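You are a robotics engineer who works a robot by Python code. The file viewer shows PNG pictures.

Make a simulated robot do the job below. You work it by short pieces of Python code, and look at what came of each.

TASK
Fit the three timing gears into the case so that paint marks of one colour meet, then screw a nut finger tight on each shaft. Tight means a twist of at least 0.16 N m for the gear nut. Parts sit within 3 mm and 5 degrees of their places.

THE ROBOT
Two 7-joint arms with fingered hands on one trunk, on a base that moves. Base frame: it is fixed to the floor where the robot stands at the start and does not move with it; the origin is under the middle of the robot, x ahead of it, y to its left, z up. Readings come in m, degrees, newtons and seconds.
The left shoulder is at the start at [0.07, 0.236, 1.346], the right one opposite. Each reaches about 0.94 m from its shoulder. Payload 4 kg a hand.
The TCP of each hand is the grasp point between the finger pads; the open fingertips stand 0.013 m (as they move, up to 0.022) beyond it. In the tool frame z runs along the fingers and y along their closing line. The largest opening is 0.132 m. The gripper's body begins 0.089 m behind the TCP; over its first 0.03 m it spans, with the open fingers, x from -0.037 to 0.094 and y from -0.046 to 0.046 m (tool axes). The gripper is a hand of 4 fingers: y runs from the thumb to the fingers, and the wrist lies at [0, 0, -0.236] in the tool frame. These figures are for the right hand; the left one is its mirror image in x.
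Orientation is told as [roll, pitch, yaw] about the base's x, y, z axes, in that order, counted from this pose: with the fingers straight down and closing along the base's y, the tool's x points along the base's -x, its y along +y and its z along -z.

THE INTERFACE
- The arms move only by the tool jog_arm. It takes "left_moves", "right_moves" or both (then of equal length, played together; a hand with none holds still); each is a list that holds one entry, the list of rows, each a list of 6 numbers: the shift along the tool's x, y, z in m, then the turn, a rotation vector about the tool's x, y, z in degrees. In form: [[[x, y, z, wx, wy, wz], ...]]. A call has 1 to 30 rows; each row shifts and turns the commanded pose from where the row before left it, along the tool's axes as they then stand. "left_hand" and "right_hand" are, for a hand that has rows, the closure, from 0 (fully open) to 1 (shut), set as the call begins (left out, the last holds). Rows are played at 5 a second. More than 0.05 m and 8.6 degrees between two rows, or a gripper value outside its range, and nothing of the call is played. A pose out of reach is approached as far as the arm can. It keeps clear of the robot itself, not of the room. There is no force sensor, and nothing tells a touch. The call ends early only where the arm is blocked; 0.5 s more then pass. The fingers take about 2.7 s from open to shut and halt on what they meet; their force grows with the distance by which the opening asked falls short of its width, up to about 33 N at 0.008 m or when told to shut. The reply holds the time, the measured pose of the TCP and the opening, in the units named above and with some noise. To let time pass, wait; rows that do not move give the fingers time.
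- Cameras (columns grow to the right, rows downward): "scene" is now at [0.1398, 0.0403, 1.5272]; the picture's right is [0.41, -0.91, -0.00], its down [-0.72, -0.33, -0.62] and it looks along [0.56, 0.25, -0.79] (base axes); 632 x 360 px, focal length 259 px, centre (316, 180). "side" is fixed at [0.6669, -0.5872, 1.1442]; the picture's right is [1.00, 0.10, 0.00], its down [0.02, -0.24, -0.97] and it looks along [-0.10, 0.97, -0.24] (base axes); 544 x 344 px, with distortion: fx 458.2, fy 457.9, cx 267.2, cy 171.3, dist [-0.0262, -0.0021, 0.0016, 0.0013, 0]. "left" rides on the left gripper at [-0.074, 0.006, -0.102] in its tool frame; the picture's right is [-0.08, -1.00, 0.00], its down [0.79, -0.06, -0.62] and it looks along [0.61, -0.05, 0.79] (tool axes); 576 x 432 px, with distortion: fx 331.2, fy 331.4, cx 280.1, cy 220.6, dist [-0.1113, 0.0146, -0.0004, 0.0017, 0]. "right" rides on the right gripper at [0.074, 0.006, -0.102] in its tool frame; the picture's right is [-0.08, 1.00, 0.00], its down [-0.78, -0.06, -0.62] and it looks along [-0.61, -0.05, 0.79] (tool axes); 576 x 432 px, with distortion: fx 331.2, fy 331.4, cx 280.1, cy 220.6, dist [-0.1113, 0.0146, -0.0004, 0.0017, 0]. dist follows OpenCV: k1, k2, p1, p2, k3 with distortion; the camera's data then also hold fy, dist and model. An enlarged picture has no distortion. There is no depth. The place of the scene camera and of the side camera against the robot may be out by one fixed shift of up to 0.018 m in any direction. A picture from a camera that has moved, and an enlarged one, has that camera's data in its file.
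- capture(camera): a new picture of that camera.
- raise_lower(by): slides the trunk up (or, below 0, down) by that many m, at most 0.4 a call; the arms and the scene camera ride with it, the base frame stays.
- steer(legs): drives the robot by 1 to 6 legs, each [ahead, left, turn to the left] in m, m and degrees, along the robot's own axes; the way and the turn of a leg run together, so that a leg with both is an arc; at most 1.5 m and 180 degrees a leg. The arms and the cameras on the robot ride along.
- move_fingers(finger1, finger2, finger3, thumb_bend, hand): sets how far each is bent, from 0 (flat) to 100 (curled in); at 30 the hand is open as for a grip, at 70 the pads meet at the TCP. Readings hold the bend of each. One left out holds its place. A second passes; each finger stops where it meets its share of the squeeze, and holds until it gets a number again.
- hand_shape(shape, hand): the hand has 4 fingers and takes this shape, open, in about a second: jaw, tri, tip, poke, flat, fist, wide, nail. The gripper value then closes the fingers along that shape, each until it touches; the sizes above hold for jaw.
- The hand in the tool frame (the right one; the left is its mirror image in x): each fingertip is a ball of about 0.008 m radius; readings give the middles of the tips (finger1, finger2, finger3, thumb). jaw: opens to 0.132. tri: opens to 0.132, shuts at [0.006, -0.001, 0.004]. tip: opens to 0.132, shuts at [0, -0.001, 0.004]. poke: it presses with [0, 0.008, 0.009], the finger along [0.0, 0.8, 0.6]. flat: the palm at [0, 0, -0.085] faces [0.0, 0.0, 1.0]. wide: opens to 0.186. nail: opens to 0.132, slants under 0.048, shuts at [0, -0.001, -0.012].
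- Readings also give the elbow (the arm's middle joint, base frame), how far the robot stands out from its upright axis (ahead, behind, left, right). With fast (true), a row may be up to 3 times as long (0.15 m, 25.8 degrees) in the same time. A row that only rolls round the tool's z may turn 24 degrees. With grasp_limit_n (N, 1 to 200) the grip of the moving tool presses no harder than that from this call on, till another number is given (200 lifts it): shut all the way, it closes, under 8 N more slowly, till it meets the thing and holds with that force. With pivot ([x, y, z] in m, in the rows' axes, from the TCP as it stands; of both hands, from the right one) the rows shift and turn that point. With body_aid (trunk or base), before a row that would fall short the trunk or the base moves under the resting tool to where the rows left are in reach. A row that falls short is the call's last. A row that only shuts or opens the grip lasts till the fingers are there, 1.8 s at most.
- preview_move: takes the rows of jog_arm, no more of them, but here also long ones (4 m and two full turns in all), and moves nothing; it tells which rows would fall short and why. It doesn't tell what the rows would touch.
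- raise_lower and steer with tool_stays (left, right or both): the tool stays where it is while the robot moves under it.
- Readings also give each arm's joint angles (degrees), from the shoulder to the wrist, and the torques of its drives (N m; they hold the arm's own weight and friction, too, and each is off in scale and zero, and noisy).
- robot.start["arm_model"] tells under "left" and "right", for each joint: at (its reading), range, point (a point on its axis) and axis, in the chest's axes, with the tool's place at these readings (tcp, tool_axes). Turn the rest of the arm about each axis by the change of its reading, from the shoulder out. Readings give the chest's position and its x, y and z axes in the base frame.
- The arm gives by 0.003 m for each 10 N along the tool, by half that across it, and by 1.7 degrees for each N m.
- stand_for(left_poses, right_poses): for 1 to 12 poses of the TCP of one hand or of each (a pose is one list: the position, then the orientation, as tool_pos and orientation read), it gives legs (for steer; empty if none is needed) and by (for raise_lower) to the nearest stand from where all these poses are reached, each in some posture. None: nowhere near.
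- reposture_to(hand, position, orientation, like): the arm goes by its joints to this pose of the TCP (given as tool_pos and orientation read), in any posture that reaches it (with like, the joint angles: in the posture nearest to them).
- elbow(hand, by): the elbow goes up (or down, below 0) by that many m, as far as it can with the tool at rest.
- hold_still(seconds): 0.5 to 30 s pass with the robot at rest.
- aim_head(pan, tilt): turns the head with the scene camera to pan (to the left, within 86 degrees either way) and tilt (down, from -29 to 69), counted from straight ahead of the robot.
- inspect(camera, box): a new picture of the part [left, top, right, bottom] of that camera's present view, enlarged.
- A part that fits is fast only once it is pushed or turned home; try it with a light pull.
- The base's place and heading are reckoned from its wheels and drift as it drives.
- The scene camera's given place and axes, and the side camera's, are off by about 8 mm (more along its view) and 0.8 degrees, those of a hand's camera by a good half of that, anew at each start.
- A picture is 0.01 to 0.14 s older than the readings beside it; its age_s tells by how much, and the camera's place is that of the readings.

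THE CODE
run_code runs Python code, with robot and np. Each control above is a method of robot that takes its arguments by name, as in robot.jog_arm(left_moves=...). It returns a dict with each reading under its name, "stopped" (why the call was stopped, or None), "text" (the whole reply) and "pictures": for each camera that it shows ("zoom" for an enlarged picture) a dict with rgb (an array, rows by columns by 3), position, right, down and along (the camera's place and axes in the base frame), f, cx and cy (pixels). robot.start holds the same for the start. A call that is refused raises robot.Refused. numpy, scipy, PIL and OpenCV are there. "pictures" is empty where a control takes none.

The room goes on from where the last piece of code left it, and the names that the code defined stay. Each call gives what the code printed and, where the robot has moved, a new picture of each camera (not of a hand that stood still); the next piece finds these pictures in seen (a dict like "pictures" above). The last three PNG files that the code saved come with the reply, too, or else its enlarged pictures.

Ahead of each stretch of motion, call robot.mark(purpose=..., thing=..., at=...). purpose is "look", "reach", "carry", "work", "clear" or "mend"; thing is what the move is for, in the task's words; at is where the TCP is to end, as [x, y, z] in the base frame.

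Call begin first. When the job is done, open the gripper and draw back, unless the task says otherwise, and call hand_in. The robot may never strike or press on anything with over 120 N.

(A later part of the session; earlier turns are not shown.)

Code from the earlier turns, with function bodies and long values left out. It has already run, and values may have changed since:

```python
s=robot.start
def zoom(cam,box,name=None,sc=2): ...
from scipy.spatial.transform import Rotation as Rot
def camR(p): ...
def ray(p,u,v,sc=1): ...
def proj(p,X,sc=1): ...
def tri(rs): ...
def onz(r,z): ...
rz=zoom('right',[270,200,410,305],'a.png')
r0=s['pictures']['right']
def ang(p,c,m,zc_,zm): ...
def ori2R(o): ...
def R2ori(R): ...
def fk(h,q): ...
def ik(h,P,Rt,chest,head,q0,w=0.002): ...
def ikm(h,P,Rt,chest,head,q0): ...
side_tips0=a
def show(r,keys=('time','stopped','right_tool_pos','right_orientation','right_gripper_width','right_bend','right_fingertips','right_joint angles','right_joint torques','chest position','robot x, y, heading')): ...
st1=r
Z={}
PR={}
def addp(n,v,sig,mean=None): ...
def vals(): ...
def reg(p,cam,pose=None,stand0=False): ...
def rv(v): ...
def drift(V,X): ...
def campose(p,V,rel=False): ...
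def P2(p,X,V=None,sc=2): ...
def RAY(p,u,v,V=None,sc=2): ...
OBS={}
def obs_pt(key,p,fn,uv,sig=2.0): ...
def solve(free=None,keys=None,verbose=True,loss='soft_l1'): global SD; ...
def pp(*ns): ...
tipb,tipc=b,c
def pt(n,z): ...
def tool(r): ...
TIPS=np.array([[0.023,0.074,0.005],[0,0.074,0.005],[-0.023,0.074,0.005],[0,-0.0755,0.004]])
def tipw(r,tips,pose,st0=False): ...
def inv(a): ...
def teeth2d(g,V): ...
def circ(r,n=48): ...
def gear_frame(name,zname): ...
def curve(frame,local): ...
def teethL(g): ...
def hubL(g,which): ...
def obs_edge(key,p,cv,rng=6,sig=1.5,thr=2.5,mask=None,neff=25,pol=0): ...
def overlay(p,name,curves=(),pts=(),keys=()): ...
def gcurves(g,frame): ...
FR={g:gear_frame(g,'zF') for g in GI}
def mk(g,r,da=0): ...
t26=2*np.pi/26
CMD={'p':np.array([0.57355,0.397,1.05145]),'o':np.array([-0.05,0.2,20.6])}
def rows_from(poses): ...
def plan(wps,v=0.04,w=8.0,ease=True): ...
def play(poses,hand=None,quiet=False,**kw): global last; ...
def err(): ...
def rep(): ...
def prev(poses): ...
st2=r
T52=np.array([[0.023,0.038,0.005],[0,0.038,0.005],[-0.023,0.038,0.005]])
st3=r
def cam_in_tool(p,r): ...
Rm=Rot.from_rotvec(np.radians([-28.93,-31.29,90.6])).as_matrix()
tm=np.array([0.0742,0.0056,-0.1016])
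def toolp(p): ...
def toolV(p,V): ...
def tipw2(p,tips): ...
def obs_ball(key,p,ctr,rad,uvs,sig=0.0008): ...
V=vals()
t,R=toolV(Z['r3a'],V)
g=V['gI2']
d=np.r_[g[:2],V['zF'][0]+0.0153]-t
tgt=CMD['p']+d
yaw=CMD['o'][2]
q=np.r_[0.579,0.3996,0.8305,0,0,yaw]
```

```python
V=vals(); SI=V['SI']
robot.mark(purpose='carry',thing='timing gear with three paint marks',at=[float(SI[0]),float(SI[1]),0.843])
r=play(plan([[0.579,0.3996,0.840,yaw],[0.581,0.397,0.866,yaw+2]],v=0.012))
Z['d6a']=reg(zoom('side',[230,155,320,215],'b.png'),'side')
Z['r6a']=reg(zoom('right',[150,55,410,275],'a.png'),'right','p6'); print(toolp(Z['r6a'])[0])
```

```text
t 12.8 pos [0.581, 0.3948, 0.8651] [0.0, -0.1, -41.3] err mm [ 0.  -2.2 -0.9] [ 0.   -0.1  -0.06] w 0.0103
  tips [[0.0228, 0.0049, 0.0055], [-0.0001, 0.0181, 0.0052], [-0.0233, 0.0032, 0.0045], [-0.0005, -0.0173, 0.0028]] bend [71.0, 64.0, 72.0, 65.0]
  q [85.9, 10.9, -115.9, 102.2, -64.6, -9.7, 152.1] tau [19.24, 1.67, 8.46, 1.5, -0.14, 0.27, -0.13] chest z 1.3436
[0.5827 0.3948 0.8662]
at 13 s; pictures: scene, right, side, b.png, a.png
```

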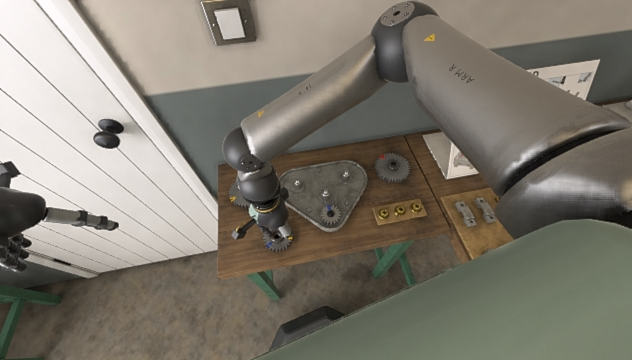

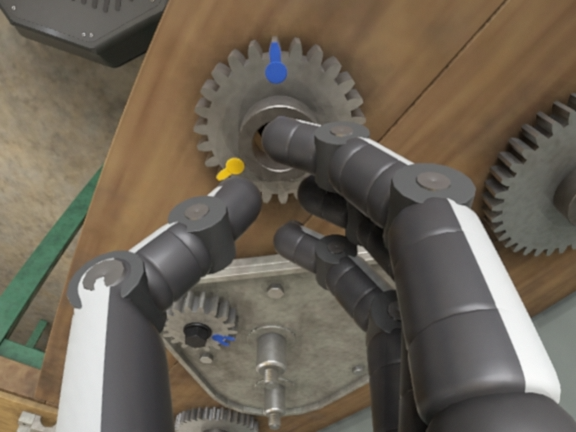

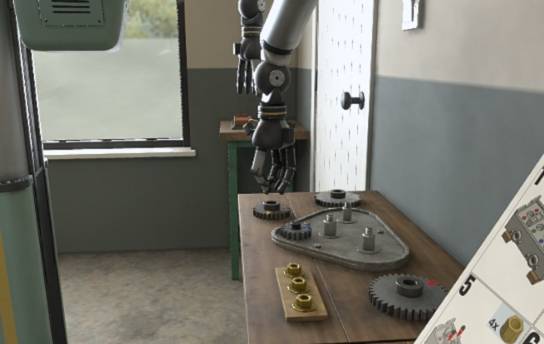

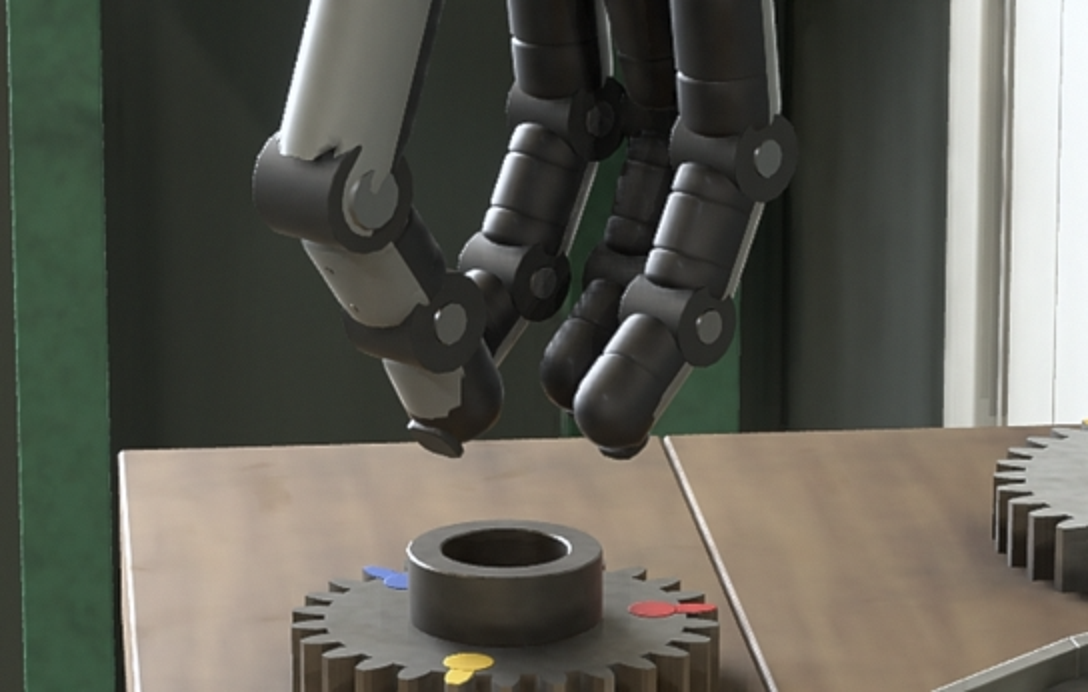

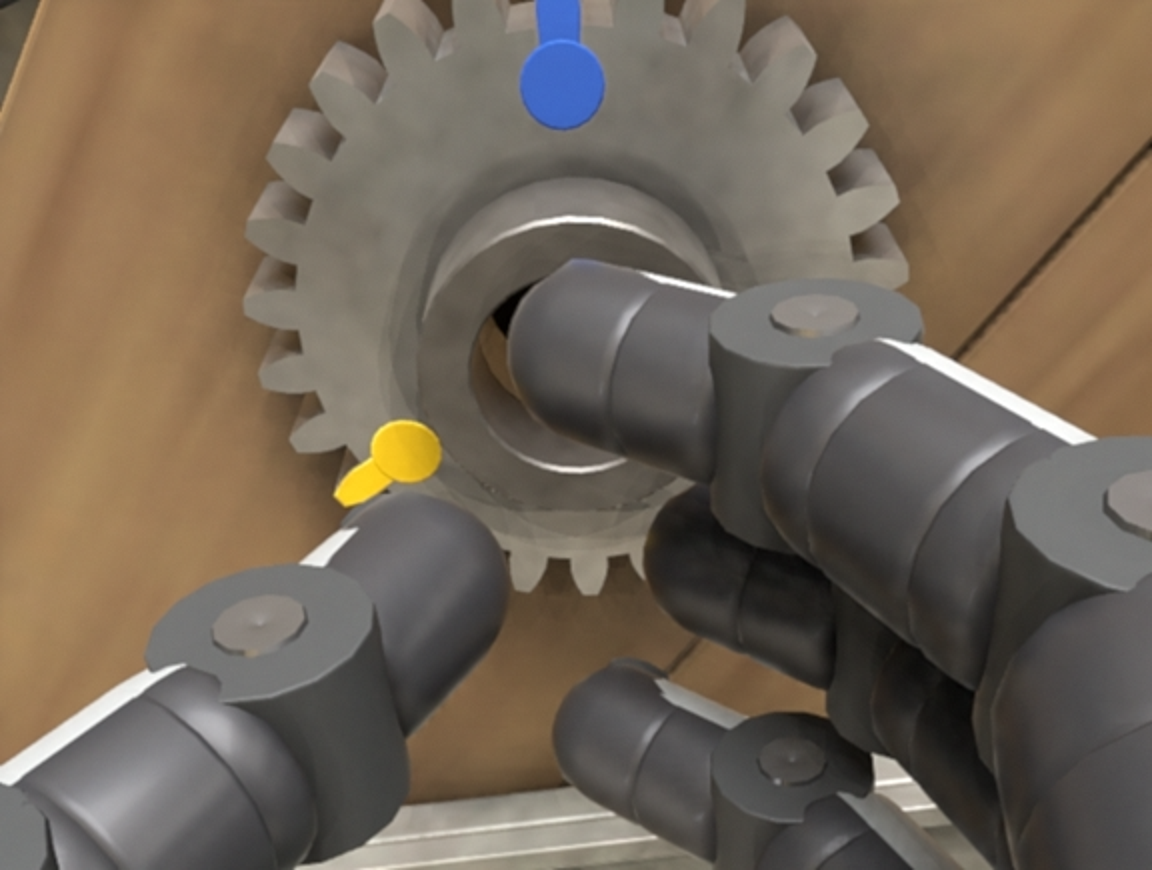

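```python
robot.mark(purpose='mend',thing='timing gear with three paint marks',at=[0.579,0.3995,0.8305])
r=play(plan([[0.5792,0.4005,0.850,yaw]],v=0.004)+plan([[0.5792,0.4005,0.850,yaw]],v=1)[:0],hand=0.6,quiet=True)
r=play(plan([[0.5792,0.4005,0.8305,yaw]],v=0.008))
q=np.r_[CMD['p'],CMD['o']]
r=play([q],hand=1.0)
for i in range(2):
    last=robot.hold_still(seconds=0.7); rep()
Z['d7a']=reg(zoom('side',[230,165,320,225],'b.png'),'side')
Z['r7a']=reg(zoom('right',[150,55,410,275],'a.png'),'right','p7'); print(toolp(Z['r7a'])[0])
```

```text
t 15.7 pos [0.5802, 0.3984, 0.8302] [-0.1, 0.0, -43.1] err mm [ 1.  -2.1 -0.3] [-0.1   0.    0.14] w 0.0526
  tips [[0.0227, 0.0339, 0.0053], [-0.0004, 0.0342, 0.005], [-0.0237, 0.0337, 0.0051], [0.0001, -0.0358, 0.0031]] bend [54.0, 54.0, 54.0, 54.0]
  q [81.5, 9.5, -117.5, 97.1, -62.2, -11.8, 150.5] tau [18.73, 1.57, 8.09, 1.76, 0.0, 0.09, -0.15] chest z 1.344
t 17.2 pos [0.5803, 0.3982, 0.8302] [-0.1, 0.0, -43.1] err mm [ 1.1 -2.3 -0.3] [-0.1   0.    0.14] w 0.0315
  tips [[0.0229, 0.0197, 0.0055], [0.0001, 0.0255, 0.0054], [-0.023, 0.0164, 0.0047], [-0.0004, -0.0287, 0.0034]] bend [64.0, 59.0, 65.0, 59.0]
  q [81.5, 9.5, -117.5, 97.1, -62.2, -11.8, 150.5] tau [18.76, 0.7, 8.29, 1.5, -0.05, 0.18, -0.13] chest z 1.344
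t 17.9 pos [0.5804, 0.3986, 0.8303] [-0.1, 0.0, -43.1] err mm [ 1.2 -1.9 -0.2] [-0.1   0.    0.14] w 0.0256
  tips [[0.0231, 0.0124, 0.0048], [0.0006, 0.0268, 0.006], [-0.0229, 0.0074, 0.0062], [-0.0004, -0.0287, 0.0034]] bend [67.0, 58.0, 70.0, 59.0]
  q [81.5, 9.5, -117.4, 97.1, -62.2, -11.8, 150.5] tau [18.92, 0.98, 7.91, 1.92, -0.17, 0.38, -0.14] chest z 1.344
t 18.6 pos [0.5794, 0.3982, 0.8292] [0.0, 0.1, -43.1] err mm [ 0.2 -2.3 -1.3] [0.   0.1  0.14] w 0.0239
  tips [[0.023, 0.0105, 0.0043], [-0.0001, 0.0246, 0.005], [-0.0221, 0.003, 0.0028], [0.0005, -0.0245, 0.0025]] bend [68.0, 60.0, 73.0, 60.0]
  q [81.4, 9.5, -117.5, 97.2, -62.1, -12.0, 150.5] tau [20.46, 1.56, 9.07, 1.56, -0.03, -0.04, -0.09] chest z 1.344
[0.58   0.3985 0.8299]
at 19 s; pictures: scene, right, side, b.png, a.png
```

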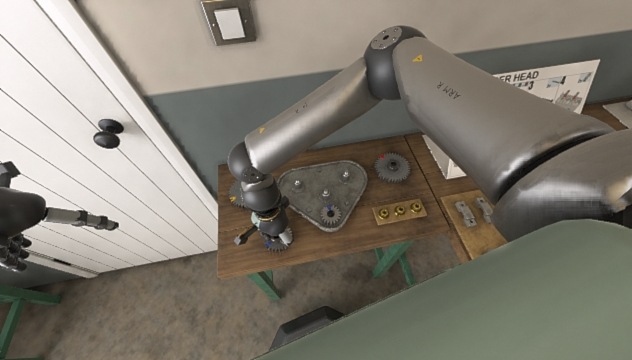

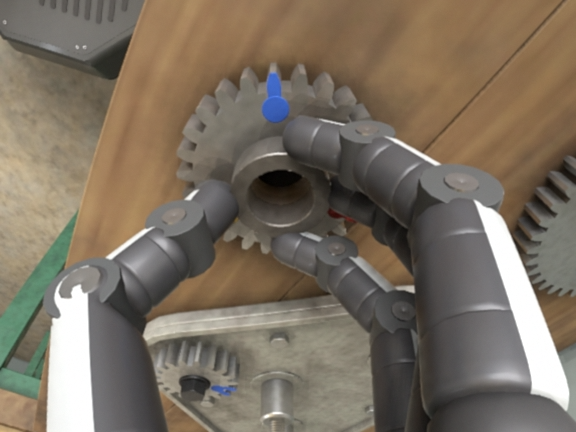

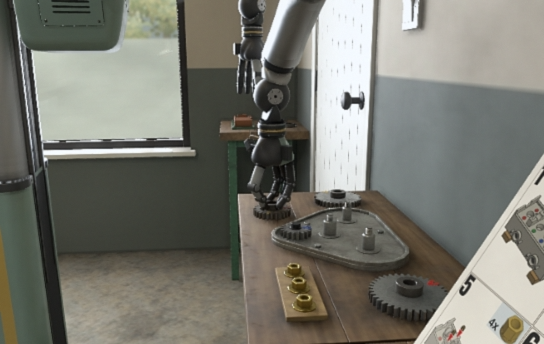

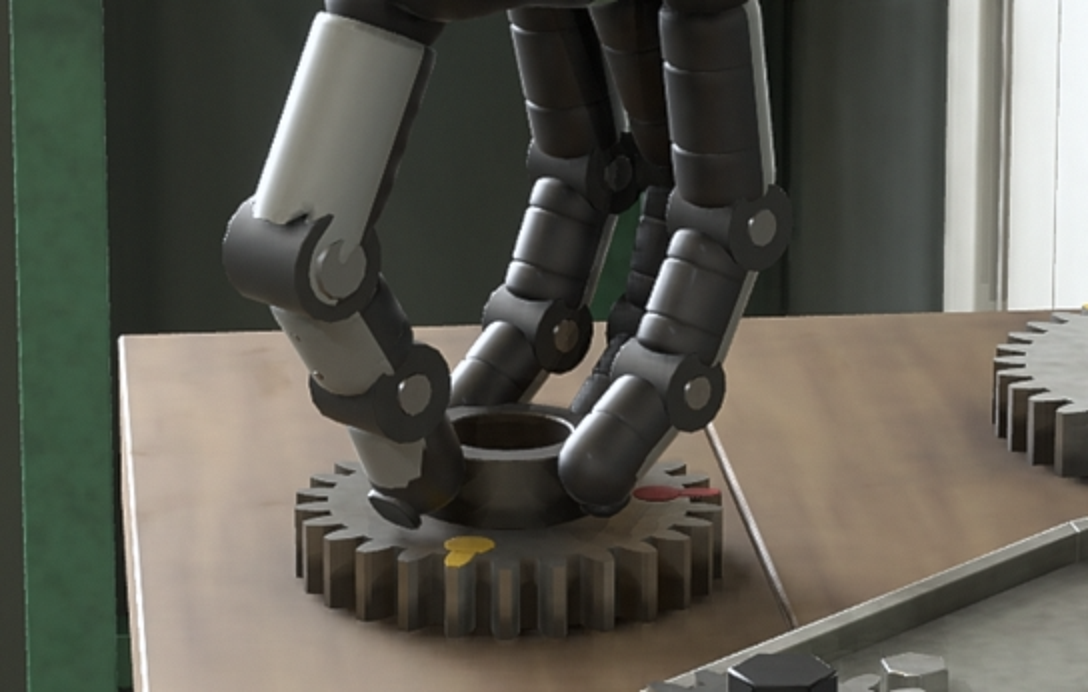

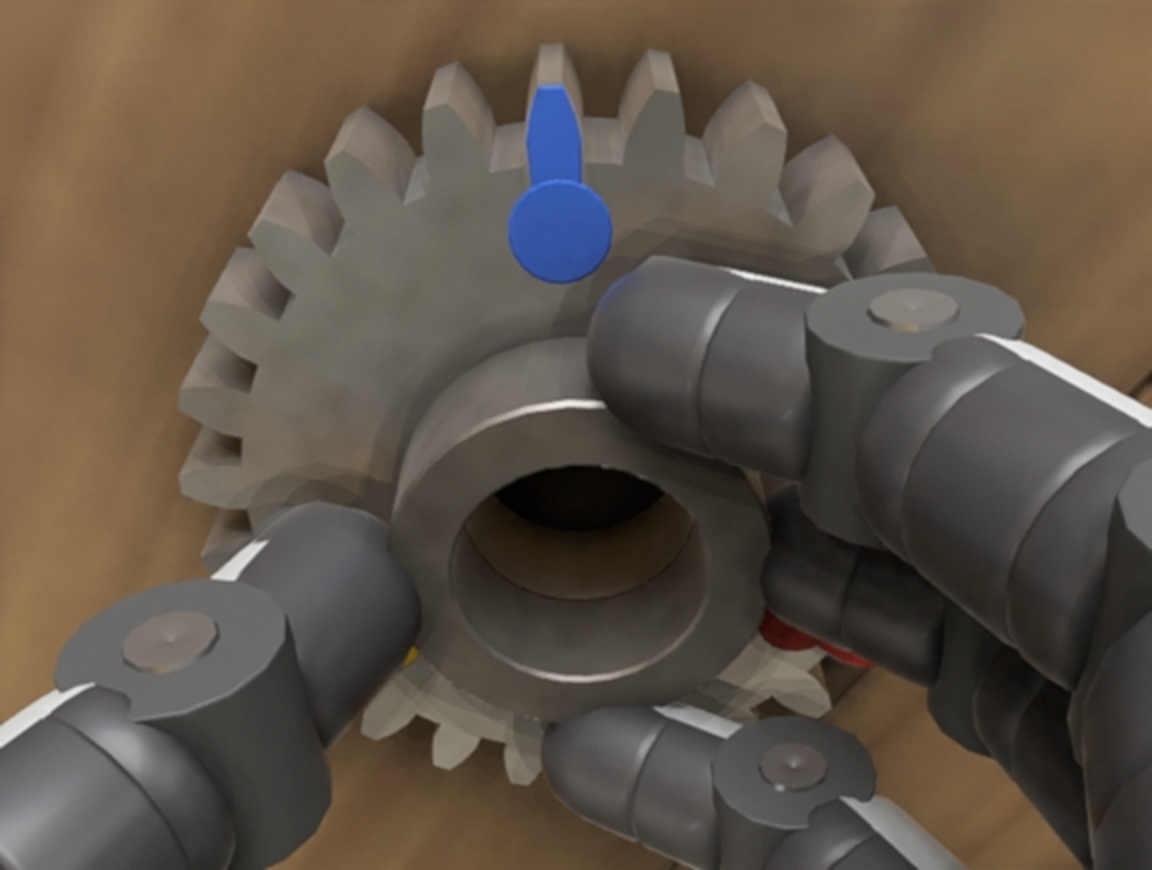

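```python
robot.mark(purpose='carry',thing='timing gear with three paint marks',at=[float(SI[0]),float(SI[1]),0.843])
r=play(plan([[0.5792,0.4005,0.843,yaw]],v=0.003))
Z['d8a']=reg(zoom('side',[230,165,320,225],'b.png'),'side')
Z['r8a']=reg(zoom('right',[150,55,410,275],'a.png'),'right','p8'); print(toolp(Z['r8a'])[0])
```

```text
t 20.3 pos [0.5801, 0.3996, 0.8416] [-0.1, 0.0, -43.1] err mm [ 0.9 -0.9 -1.4] [-0.1   0.    0.14] w 0.0212
  tips [[0.0221, 0.009, 0.0039], [-0.0002, 0.0295, 0.0051], [-0.0235, -0.0027, 0.0012], [-0.0001, -0.0199, 0.001]] bend [70.0, 57.0, 75.0, 62.0]
  q [82.6, 9.8, -116.4, 98.6, -63.6, -11.3, 151.6] tau [20.46, 0.9, 9.75, 1.53, -0.09, 0.23, -0.16] chest z 1.344
[0.5789 0.4005 0.8428]
at 20 s; pictures: scene, right, side, b.png, a.png
```

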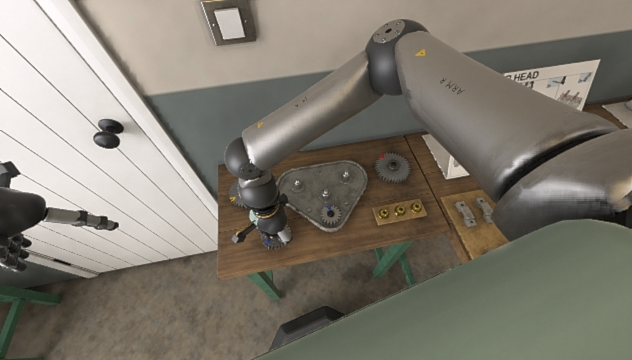

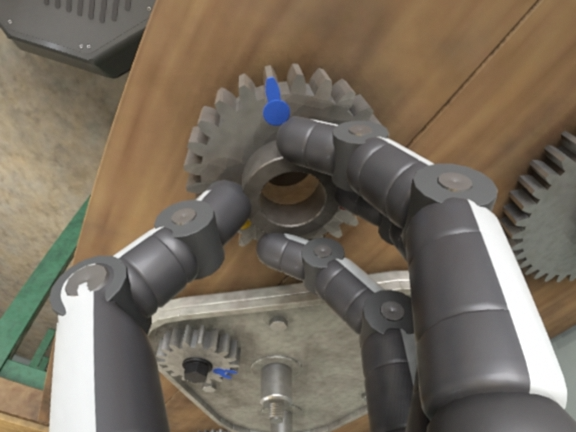

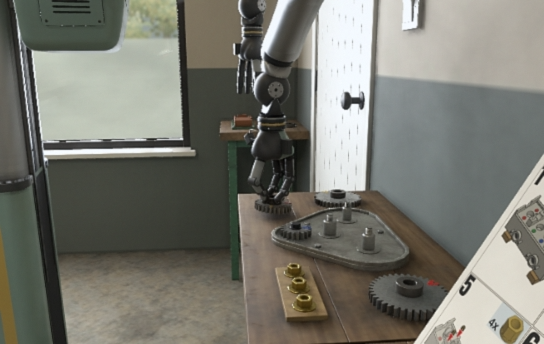

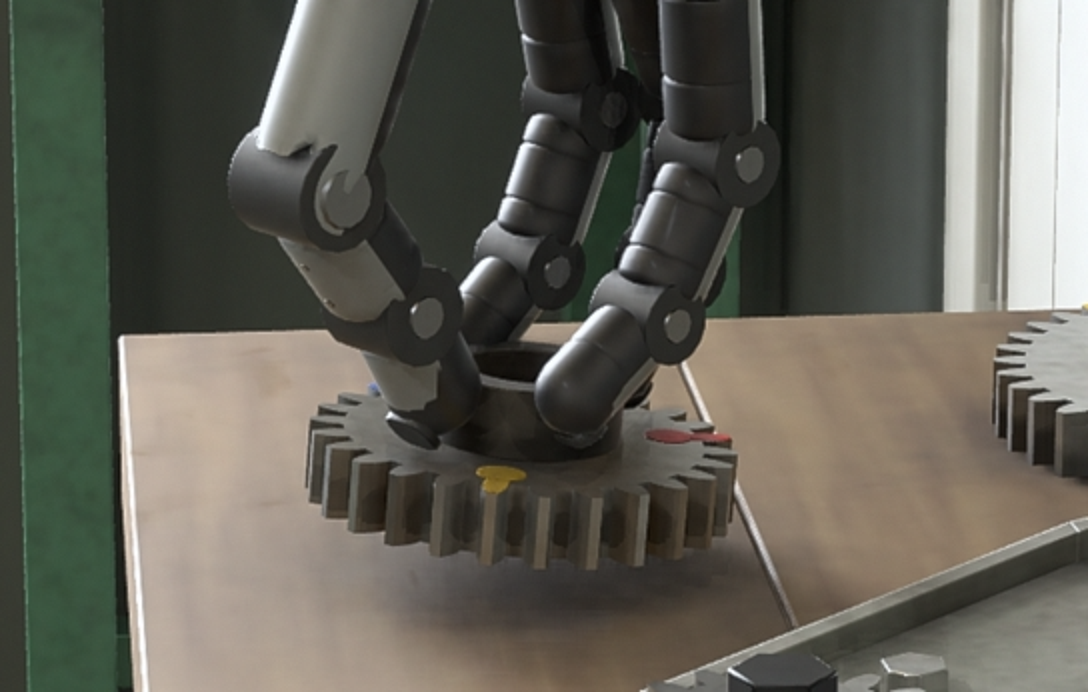

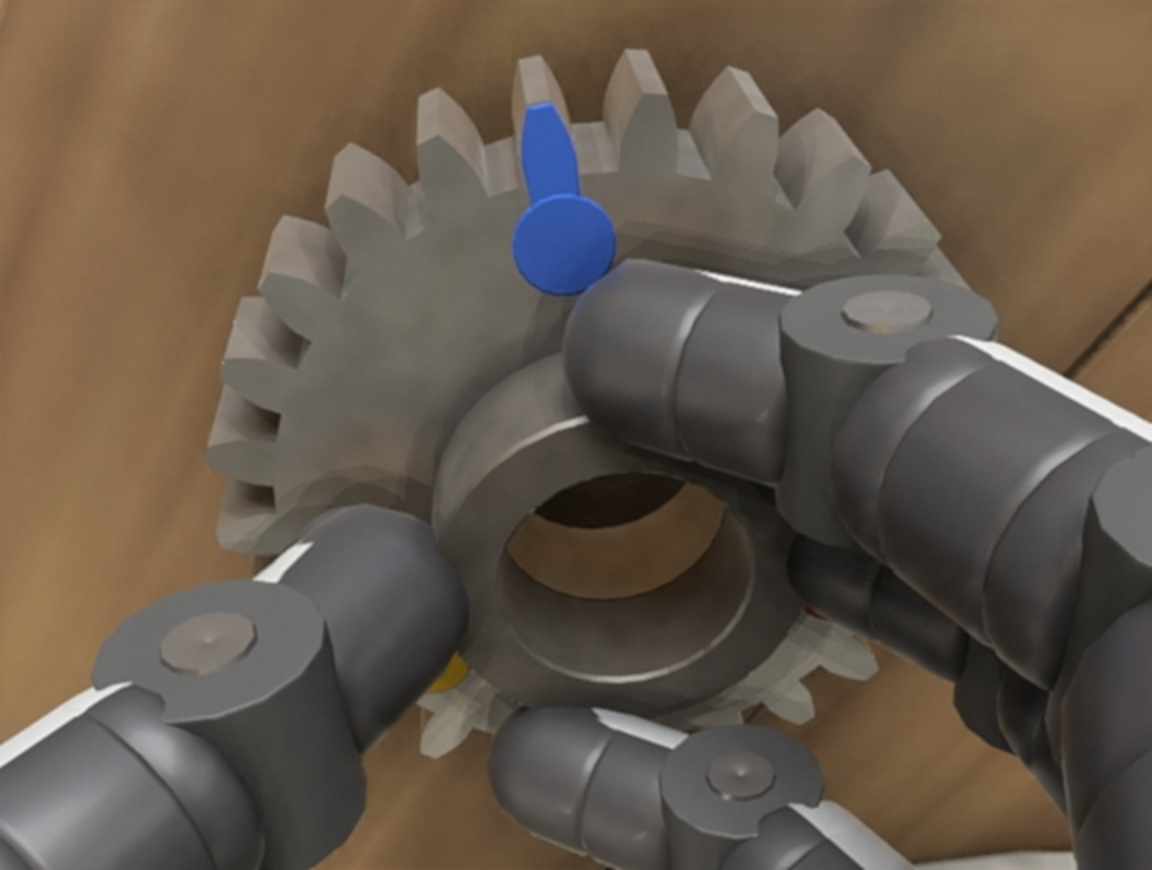

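```python
robot.mark(purpose='mend',thing='timing gear with three paint marks',at=[0.579,0.4,0.831])
r=play(plan([[0.5792,0.4005,0.8312,yaw]],v=0.004))
last=robot.move_fingers(finger1=54,finger2=53,finger3=54,thumb_bend=54,hand='right'); rep()
Z['d9a']=reg(zoom('side',[230,165,320,225],'b.png'),'side')
Z['r9a']=reg(zoom('right',[150,55,410,275],'a.png'),'right','p9'); print(toolp(Z['r9a'])[0])
```

```text
t 21.4 pos [0.5815, 0.399, 0.8335] [0.1, 0.0, -43.1] err mm [ 2.3 -1.5  2.3] [0.1  0.   0.14] w 0.0193
  tips [[0.0237, 0.0056, 0.0042], [-0.0002, 0.0295, 0.0051], [-0.0224, -0.0041, 0.0025], [-0.0001, -0.0188, 0.0016]] bend [71.0, 57.0, 75.0, 62.0]
  q [81.8, 9.4, -117.7, 97.5, -62.0, -11.8, 150.9] tau [19.04, 0.42, 8.39, 1.69, 0.16, 0.1, -0.1] chest z 1.3459
t 22.7 pos [0.581, 0.3994, 0.8334] [0.1, -0.1, -43.3] err mm [ 1.8 -1.1  2.2] [ 0.1  -0.1  -0.06] w 0.0576
  tips [[0.0229, 0.0363, 0.0045], [0.0005, 0.0408, 0.0056], [-0.0231, 0.0246, 0.0089], [-0.0004, -0.0329, 0.0018]] bend [53.0, 50.0, 59.0, 54.0]
  q [81.9, 9.3, -117.6, 97.4, -62.1, -11.8, 151.1] tau [17.22, 0.47, 7.24, 2.72, -0.39, 0.61, -0.1] chest z 1.3448
[0.5819 0.4001 0.8333]
at 23 s; pictures: scene, right, side, b.png, a.png
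```

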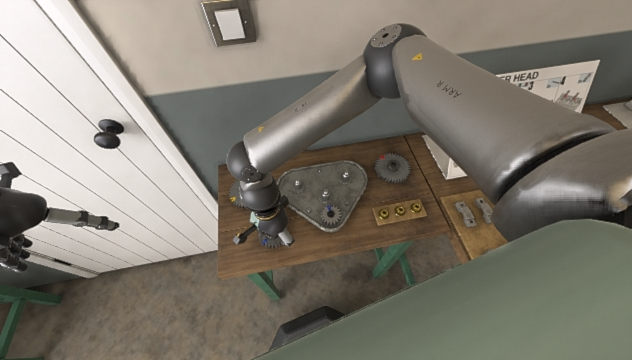

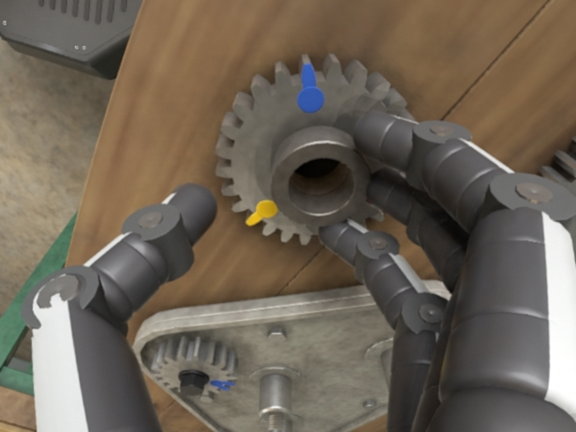

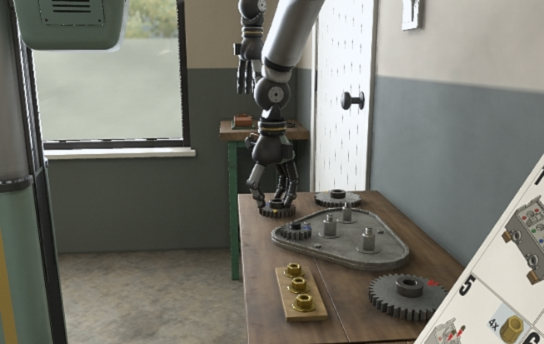

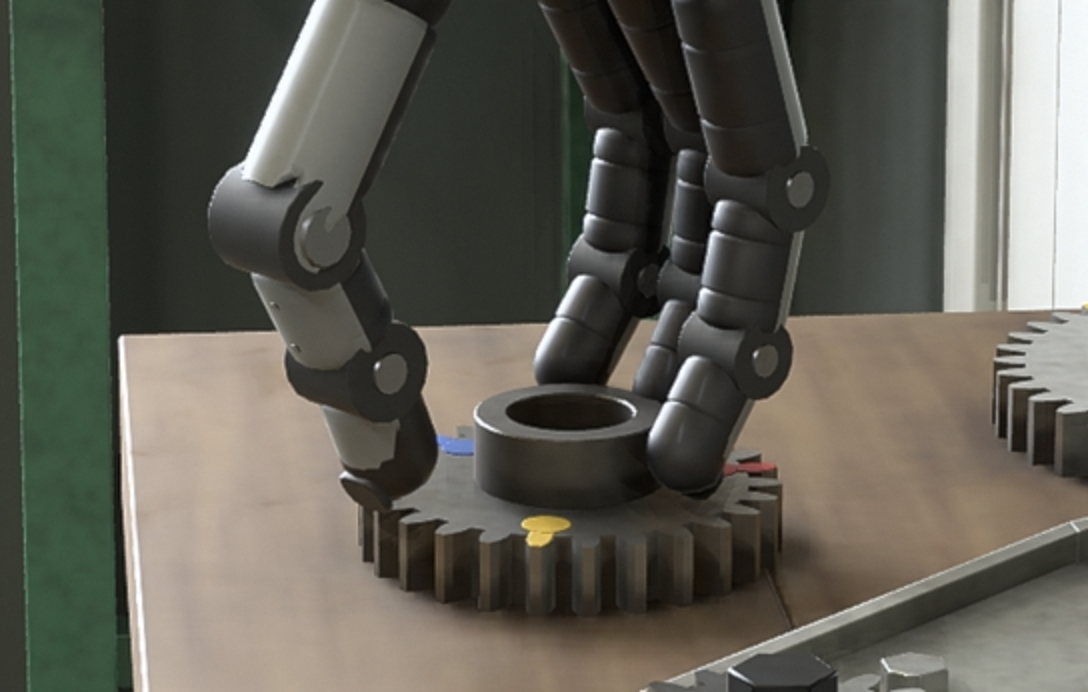

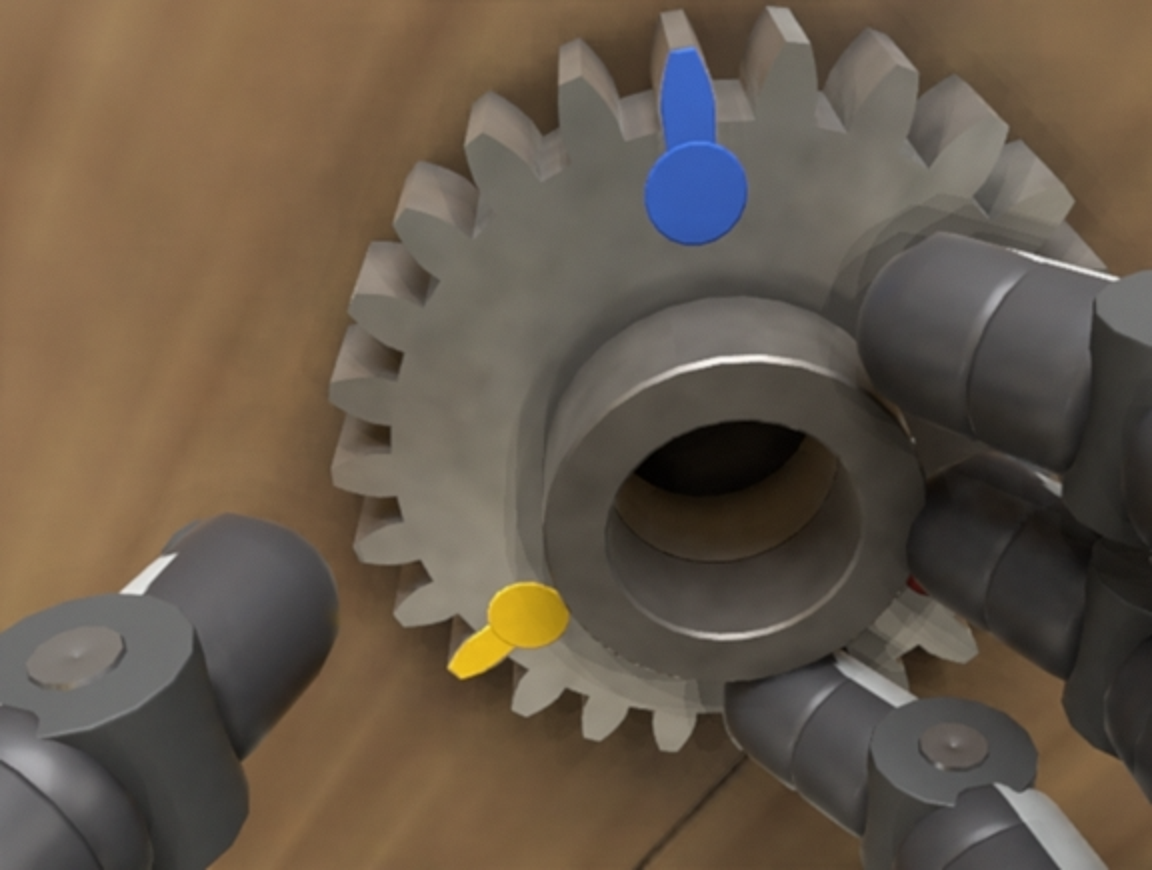

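```python
def gfit(name,g,p,hub_uv,mark_uv,mark_da=0,mask=None,zname='zF',rngs=(8,5,3),extra=[],tmask=None):
    V=vals(); zf=V[zname][0]; C=onz(RAY(p,*hub_uv),zf+V['hh'][0]); M=onz(RAY(p,*mark_uv),zf)
    addp(name,[C[0],C[1],np.arctan2(*(M-C)[1::-1])-mark_da],[.01,.01,.1]); FR[name]=gear_frame(name,zname)
    for rng in rngs:
        ks=[f'e.{name}.{p["pose"]}.{w}' for w in('t','hubR','bore')]
        obs_edge(ks[0],p,curve(FR[name],teethL(g)),rng=rng,sig=1.3,mask=tmask or mask)
        for k,w in zip(ks[1:],('hubR','bore')): obs_edge(k,p,curve(FR[name],hubL(g,w)),rng=rng,sig=2,neff=10,mask=mask)
        solve(free=[name]+extra,keys=[k for k in ks if k in OBS])
gfit('gI3','gI',Z['r9a'],(734,528),(682,49),mask=lambda uv:(uv[:,0]<850)|(uv[:,1]<200))
obs_pt('d9a',Z['d9a'],pt('gI3','zH'),(571,411),2)
solve(); pp('gI3','p9','zF')
V=vals(); t,R=toolV(Z['r9a'],V); print(t,R2ori(R),'gear in tool',R.T@(np.r_[V['gI3'][:2],V['zF']]-t))
overlay(Z['r9a'],'a.png',gcurves('gI',FR['gI3']))
```

```text
iters 3 rms>1.3: {}
iters 3 rms>1.3: {}
iters 1 rms>1.3: {}
iters 2 rms>1.3: {'r1a.SY.zS': 3.1, 'r1a.pin.zP': 1.9, 'r1b.gI.zH': 1.8}
gI3 [ 591.06  413.98 2453.23] +- [0.33 0.39 3.04]
p9 [-0.02 -0.    0.21 -0.43  0.09 -0.02] +- [0.26 0.29 0.24 0.98 0.98 1.04]
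zF [815.14] +- [0.35]
[0.5818 0.4    0.8336] [  0.1335  -0.0392 -43.3149] gear in tool [0.0029 0.0164 0.0184]
at 23 s; pictures: a.png
```

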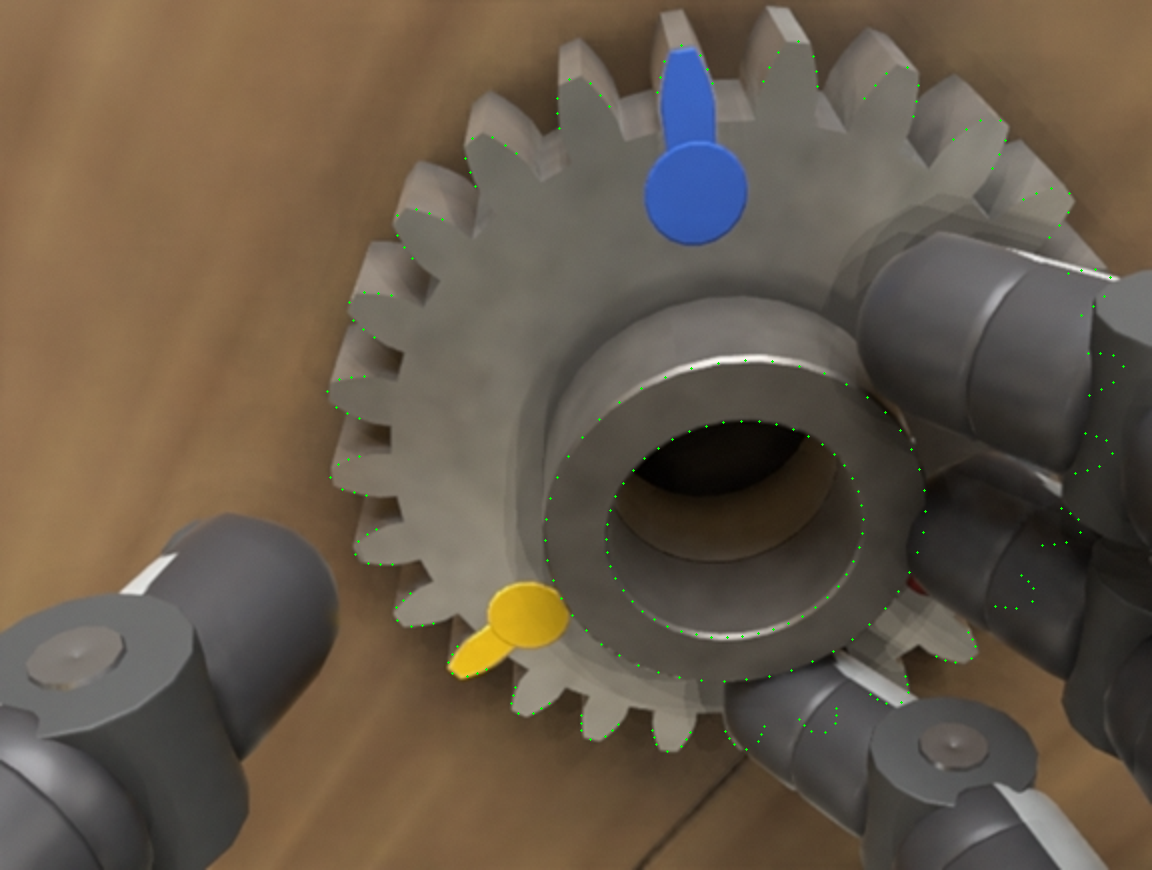

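```python
CMD['p']=CMD['p']+np.array([0.0003,-0.0020,0])
g=PR['gI3'][0]; yaw=np.degrees(g[2])-180
robot.mark(purpose='mend',thing='timing gear with three paint marks',at=[float(g[0]),float(g[1]),0.831])
r=play(plan([[0.582,0.402,0.8375,-43],[g[0]-0.001,g[1]-0.001,0.8365,yaw],[g[0],g[1],0.831,yaw]],v=0.005),hand=0.57)
Z['r10a']=reg(zoom('right',[150,55,410,275],'a.png'),'right','p10'); print(toolp(Z['r10a'])[0])
overlay(Z['r10a'],'a.png',gcurves('gI',FR['gI3']))
```

```text
t 24.5 pos [0.5916, 0.415, 0.8314] [0.0, 0.2, -39.6] err mm [0.5 1.  0.4] [ 0.    0.2  -0.16] w 0.0567
  tips [[0.0229, 0.0363, 0.0045], [0.0002, 0.0359, 0.0053], [-0.024, 0.0371, 0.0047], [-0.0001, -0.0381, 0.0035]] bend [53.0, 53.0, 53.0, 53.0]
  q [81.9, 7.6, -117.5, 93.2, -61.6, -9.7, 145.4] tau [19.01, 0.73, 8.16, 1.03, 0.0, 0.09, -0.16] chest z 1.3456
[0.5905 0.4148 0.8323]
at 24 s; pictures: scene, right, side, a.png
```

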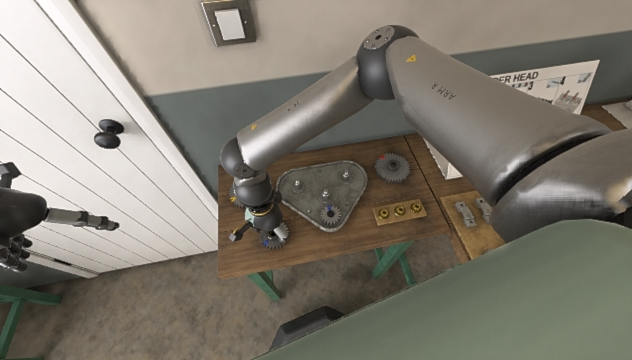

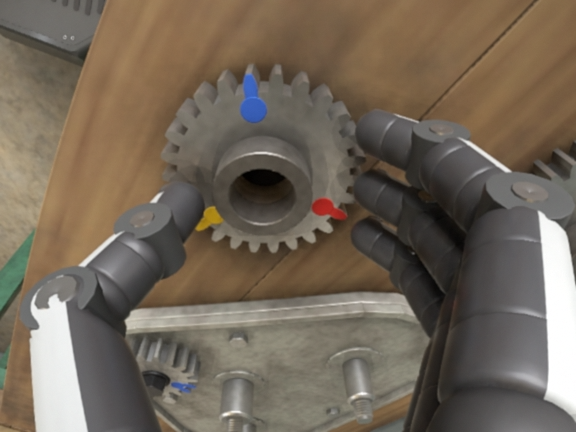

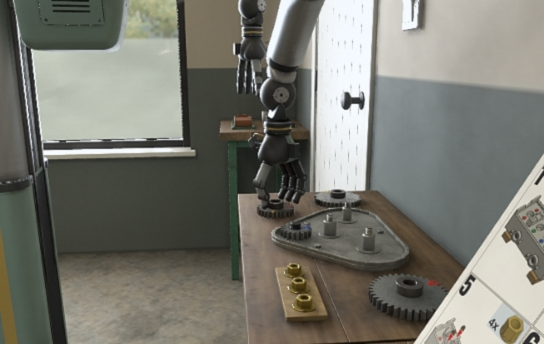

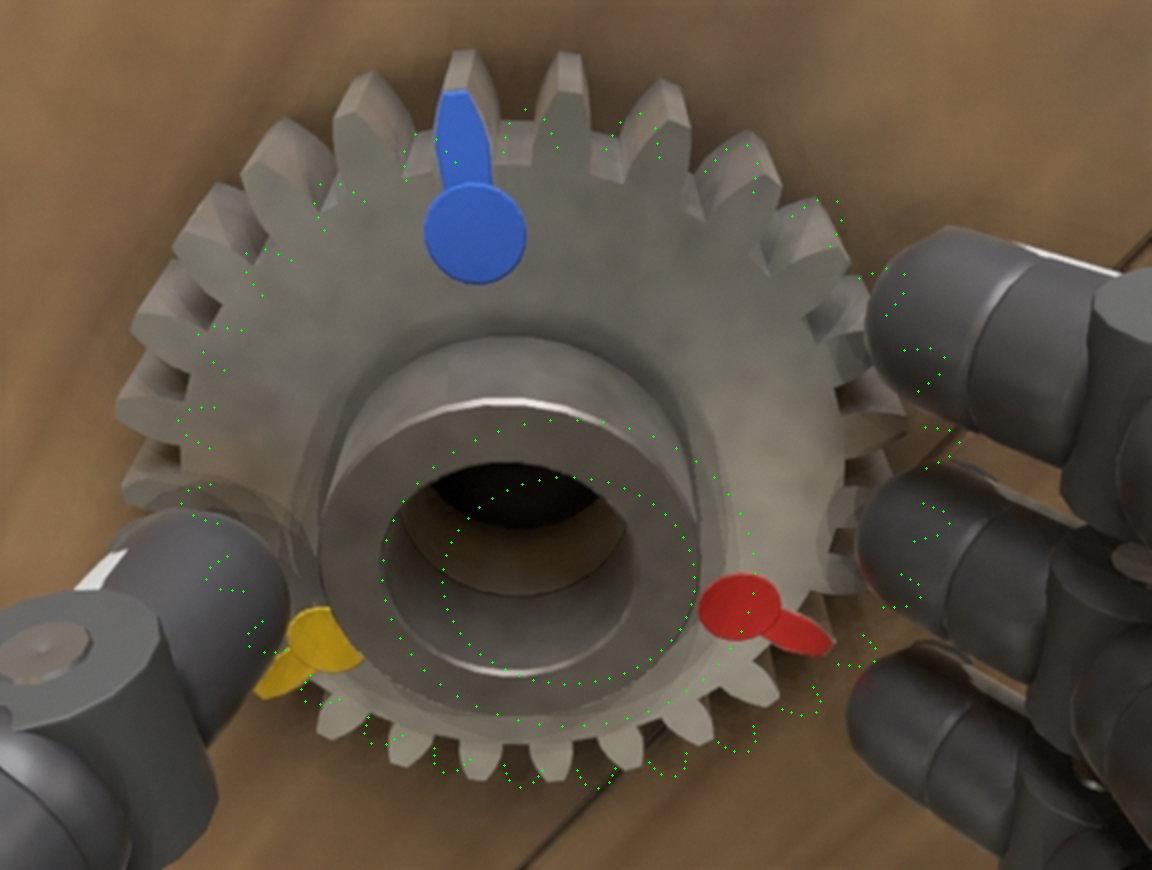

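```python
gfit('gI4','gI',Z['r10a'],(508,566),(455,92),mask=lambda uv:(uv[:,0]<840)&((uv[:,0]>300)|(uv[:,1]<480)))
V=vals(); t,R=toolV(Z['r10a'],V); g=V['gI4']; print(g,np.degrees(g[2]),'gear in tool',R.T@(np.r_[g[:2],V['zF']]-t))
assert np.linalg.norm(g[:2]-t[:2])<0.009
d=g[:2]-t[:2]; yaw=np.degrees(g[2])-180
tgt=np.r_[np.array(last['right_tool_pos'][:2])*0.5+t[:2]*0.5+d*0.9,0.8305]
r=play(plan([[*tgt,yaw]],v=0.004))
last=robot.move_fingers(finger1=68,finger2=61,finger3=68,thumb_bend=61.5,hand='right'); rep()
for i in range(2):
    last=robot.hold_still(seconds=0.7); rep()
Z['d11a']=reg(zoom('side',[230,165,320,225],'b.png'),'side')
Z['r11a']=reg(zoom('right',[150,55,410,275],'a.png'),'right','p11'); print(toolp(Z['r11a'])[0])
```

```text
iters 3 rms>1.3: {}
iters 2 rms>1.3: {}
iters 1 rms>1.3: {}
[0.5857 0.4109 2.4612] 141.01764233403406 gear in tool [ 0.0011 -0.006   0.0172]
t 25.1 pos [0.5884, 0.4129, 0.8319] [0.0, 0.2, -39.0] err mm [1.6 1.5 1.4] [ 0.    0.2  -0.02] w 0.0567
  tips [[0.0229, 0.0363, 0.0045], [0.0002, 0.0359, 0.0053], [-0.024, 0.0371, 0.0047], [-0.0001, -0.0381, 0.0035]] bend [53.0, 53.0, 53.0, 53.0]
  q [81.9, 7.7, -117.5, 94.0, -61.7, -10.0, 145.5] tau [19.11, 1.21, 8.43, 1.33, -0.15, 0.11, -0.13] chest z 1.3456
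t 26.4 pos [0.5883, 0.4127, 0.8314] [0.1, 0.2, -39.0] err mm [1.5 1.3 0.9] [ 0.1   0.2  -0.02] w 0.0279
  tips [[0.0228, 0.0118, 0.0051], [0.0, 0.0267, 0.0046], [-0.023, 0.0128, 0.0052], [0.0001, -0.0235, 0.0043]] bend [68.0, 59.0, 68.0, 61.0]
  q [81.8, 7.8, -117.6, 94.0, -61.7, -10.0, 145.4] tau [19.69, 1.36, 8.3, 0.64, 0.03, -0.14, -0.18] chest z 1.3456
t 27.1 pos [0.5881, 0.4121, 0.8315] [0.1, 0.2, -39.0] err mm [1.3 0.7 1. ] [ 0.1   0.2  -0.02] w 0.0275
  tips [[0.0226, 0.0107, 0.0054], [0.0, 0.0267, 0.0046], [-0.0234, 0.0109, 0.0046], [-0.0003, -0.0251, 0.0029]] bend [68.0, 59.0, 68.0, 60.0]
  q [81.8, 7.8, -117.6, 94.0, -61.6, -10.2, 145.4] tau [19.97, 1.65, 8.46, 1.34, -0.19, 0.03, -0.14] chest z 1.3456
t 27.8 pos [0.5881, 0.412, 0.8315] [0.1, 0.2, -39.0] err mm [1.3 0.6 1. ] [ 0.1   0.2  -0.02] w 0.0273
  tips [[0.0226, 0.0107, 0.0054], [0.0, 0.0267, 0.0046], [-0.0234, 0.0109, 0.0046], [-0.0003, -0.0251, 0.0029]] bend [68.0, 59.0, 68.0, 60.0]
  q [81.8, 7.8, -117.6, 94.1, -61.6, -10.2, 145.4] tau [19.89, 1.38, 8.34, 1.04, -0.24, 0.06, -0.14] chest z 1.3456
[0.5878 0.4117 0.8312]
at 28 s; pictures: scene, right, side, b.png, a.png
```

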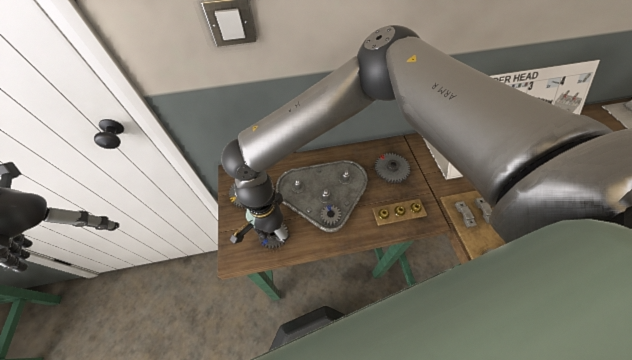

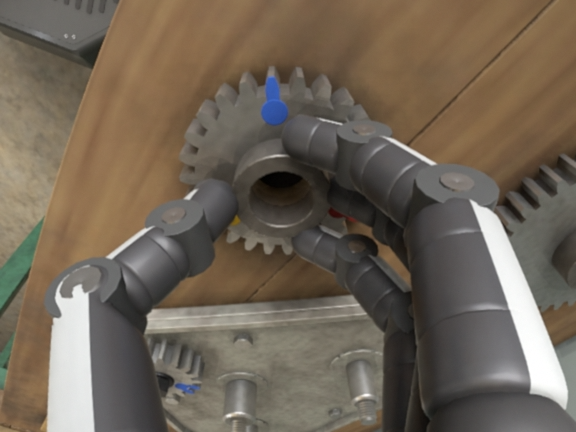

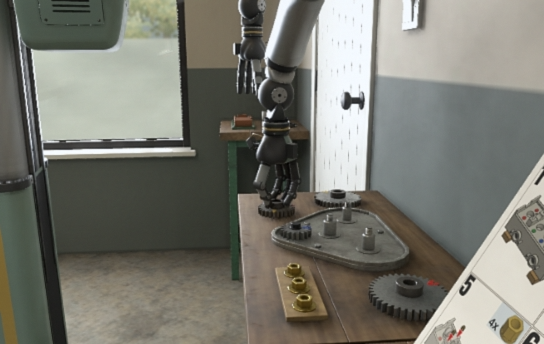

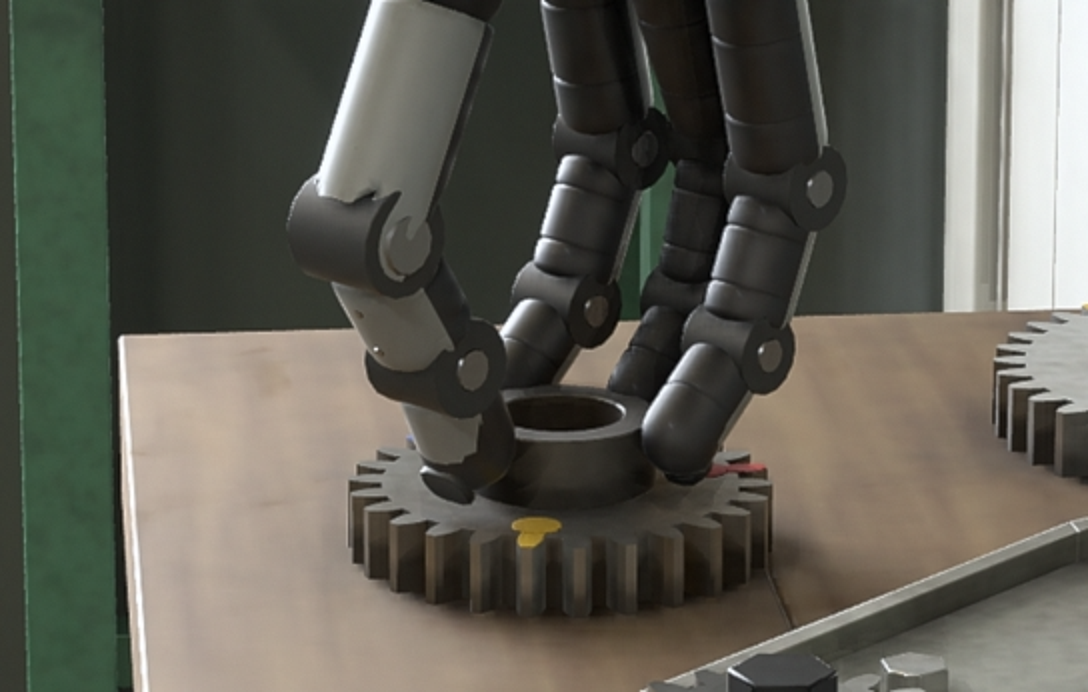

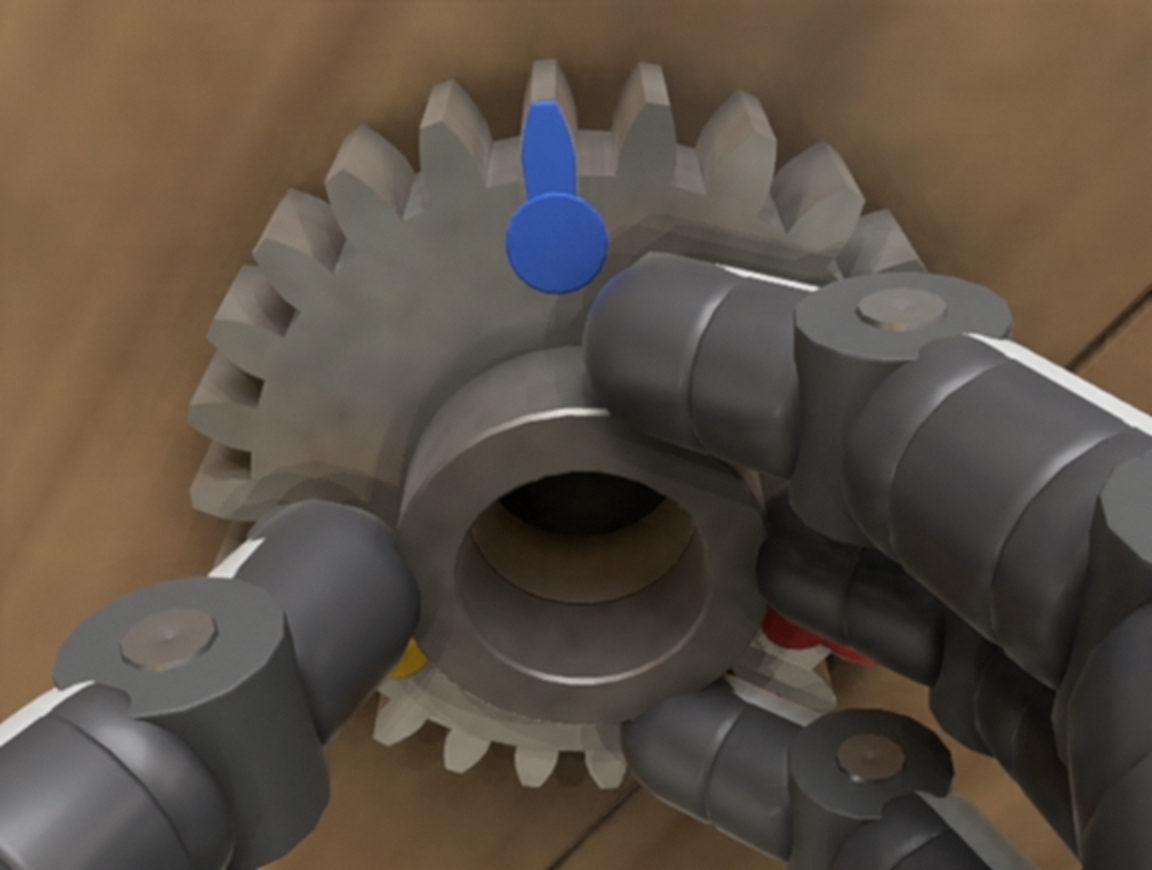

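```python
robot.mark(purpose='carry',thing='timing gear with three paint marks',at=[float(SI[0]),float(SI[1]),0.843])
r=play(plan([[*CMD['p'][:2],0.846,yaw]],v=0.004))
Z['d12a']=reg(zoom('side',[230,165,320,225],'b.png'),'side')
Z['r12a']=reg(zoom('right',[150,55,410,275],'a.png'),'right','p12'); print(toolp(Z['r12a'])[0])
```

```text
t 29.2 pos [0.5843, 0.413, 0.8475] [0.0, 0.1, -39.0] err mm [-2.5  1.6  1.5] [ 0.    0.1  -0.02] w 0.0272
  tips [[0.0226, 0.0107, 0.0054], [0.0, 0.0267, 0.0046], [-0.0234, 0.0109, 0.0046], [0.001, -0.0243, 0.0032]] bend [68.0, 59.0, 68.0, 60.0]
  q [83.5, 8.2, -116.7, 96.3, -63.0, -9.4, 147.1] tau [20.91, 0.7, 9.67, 1.21, -0.02, 0.24, -0.13] chest z 1.3456
[0.5863 0.411  0.8475]
at 29 s; pictures: scene, right, side, b.png, a.png
```

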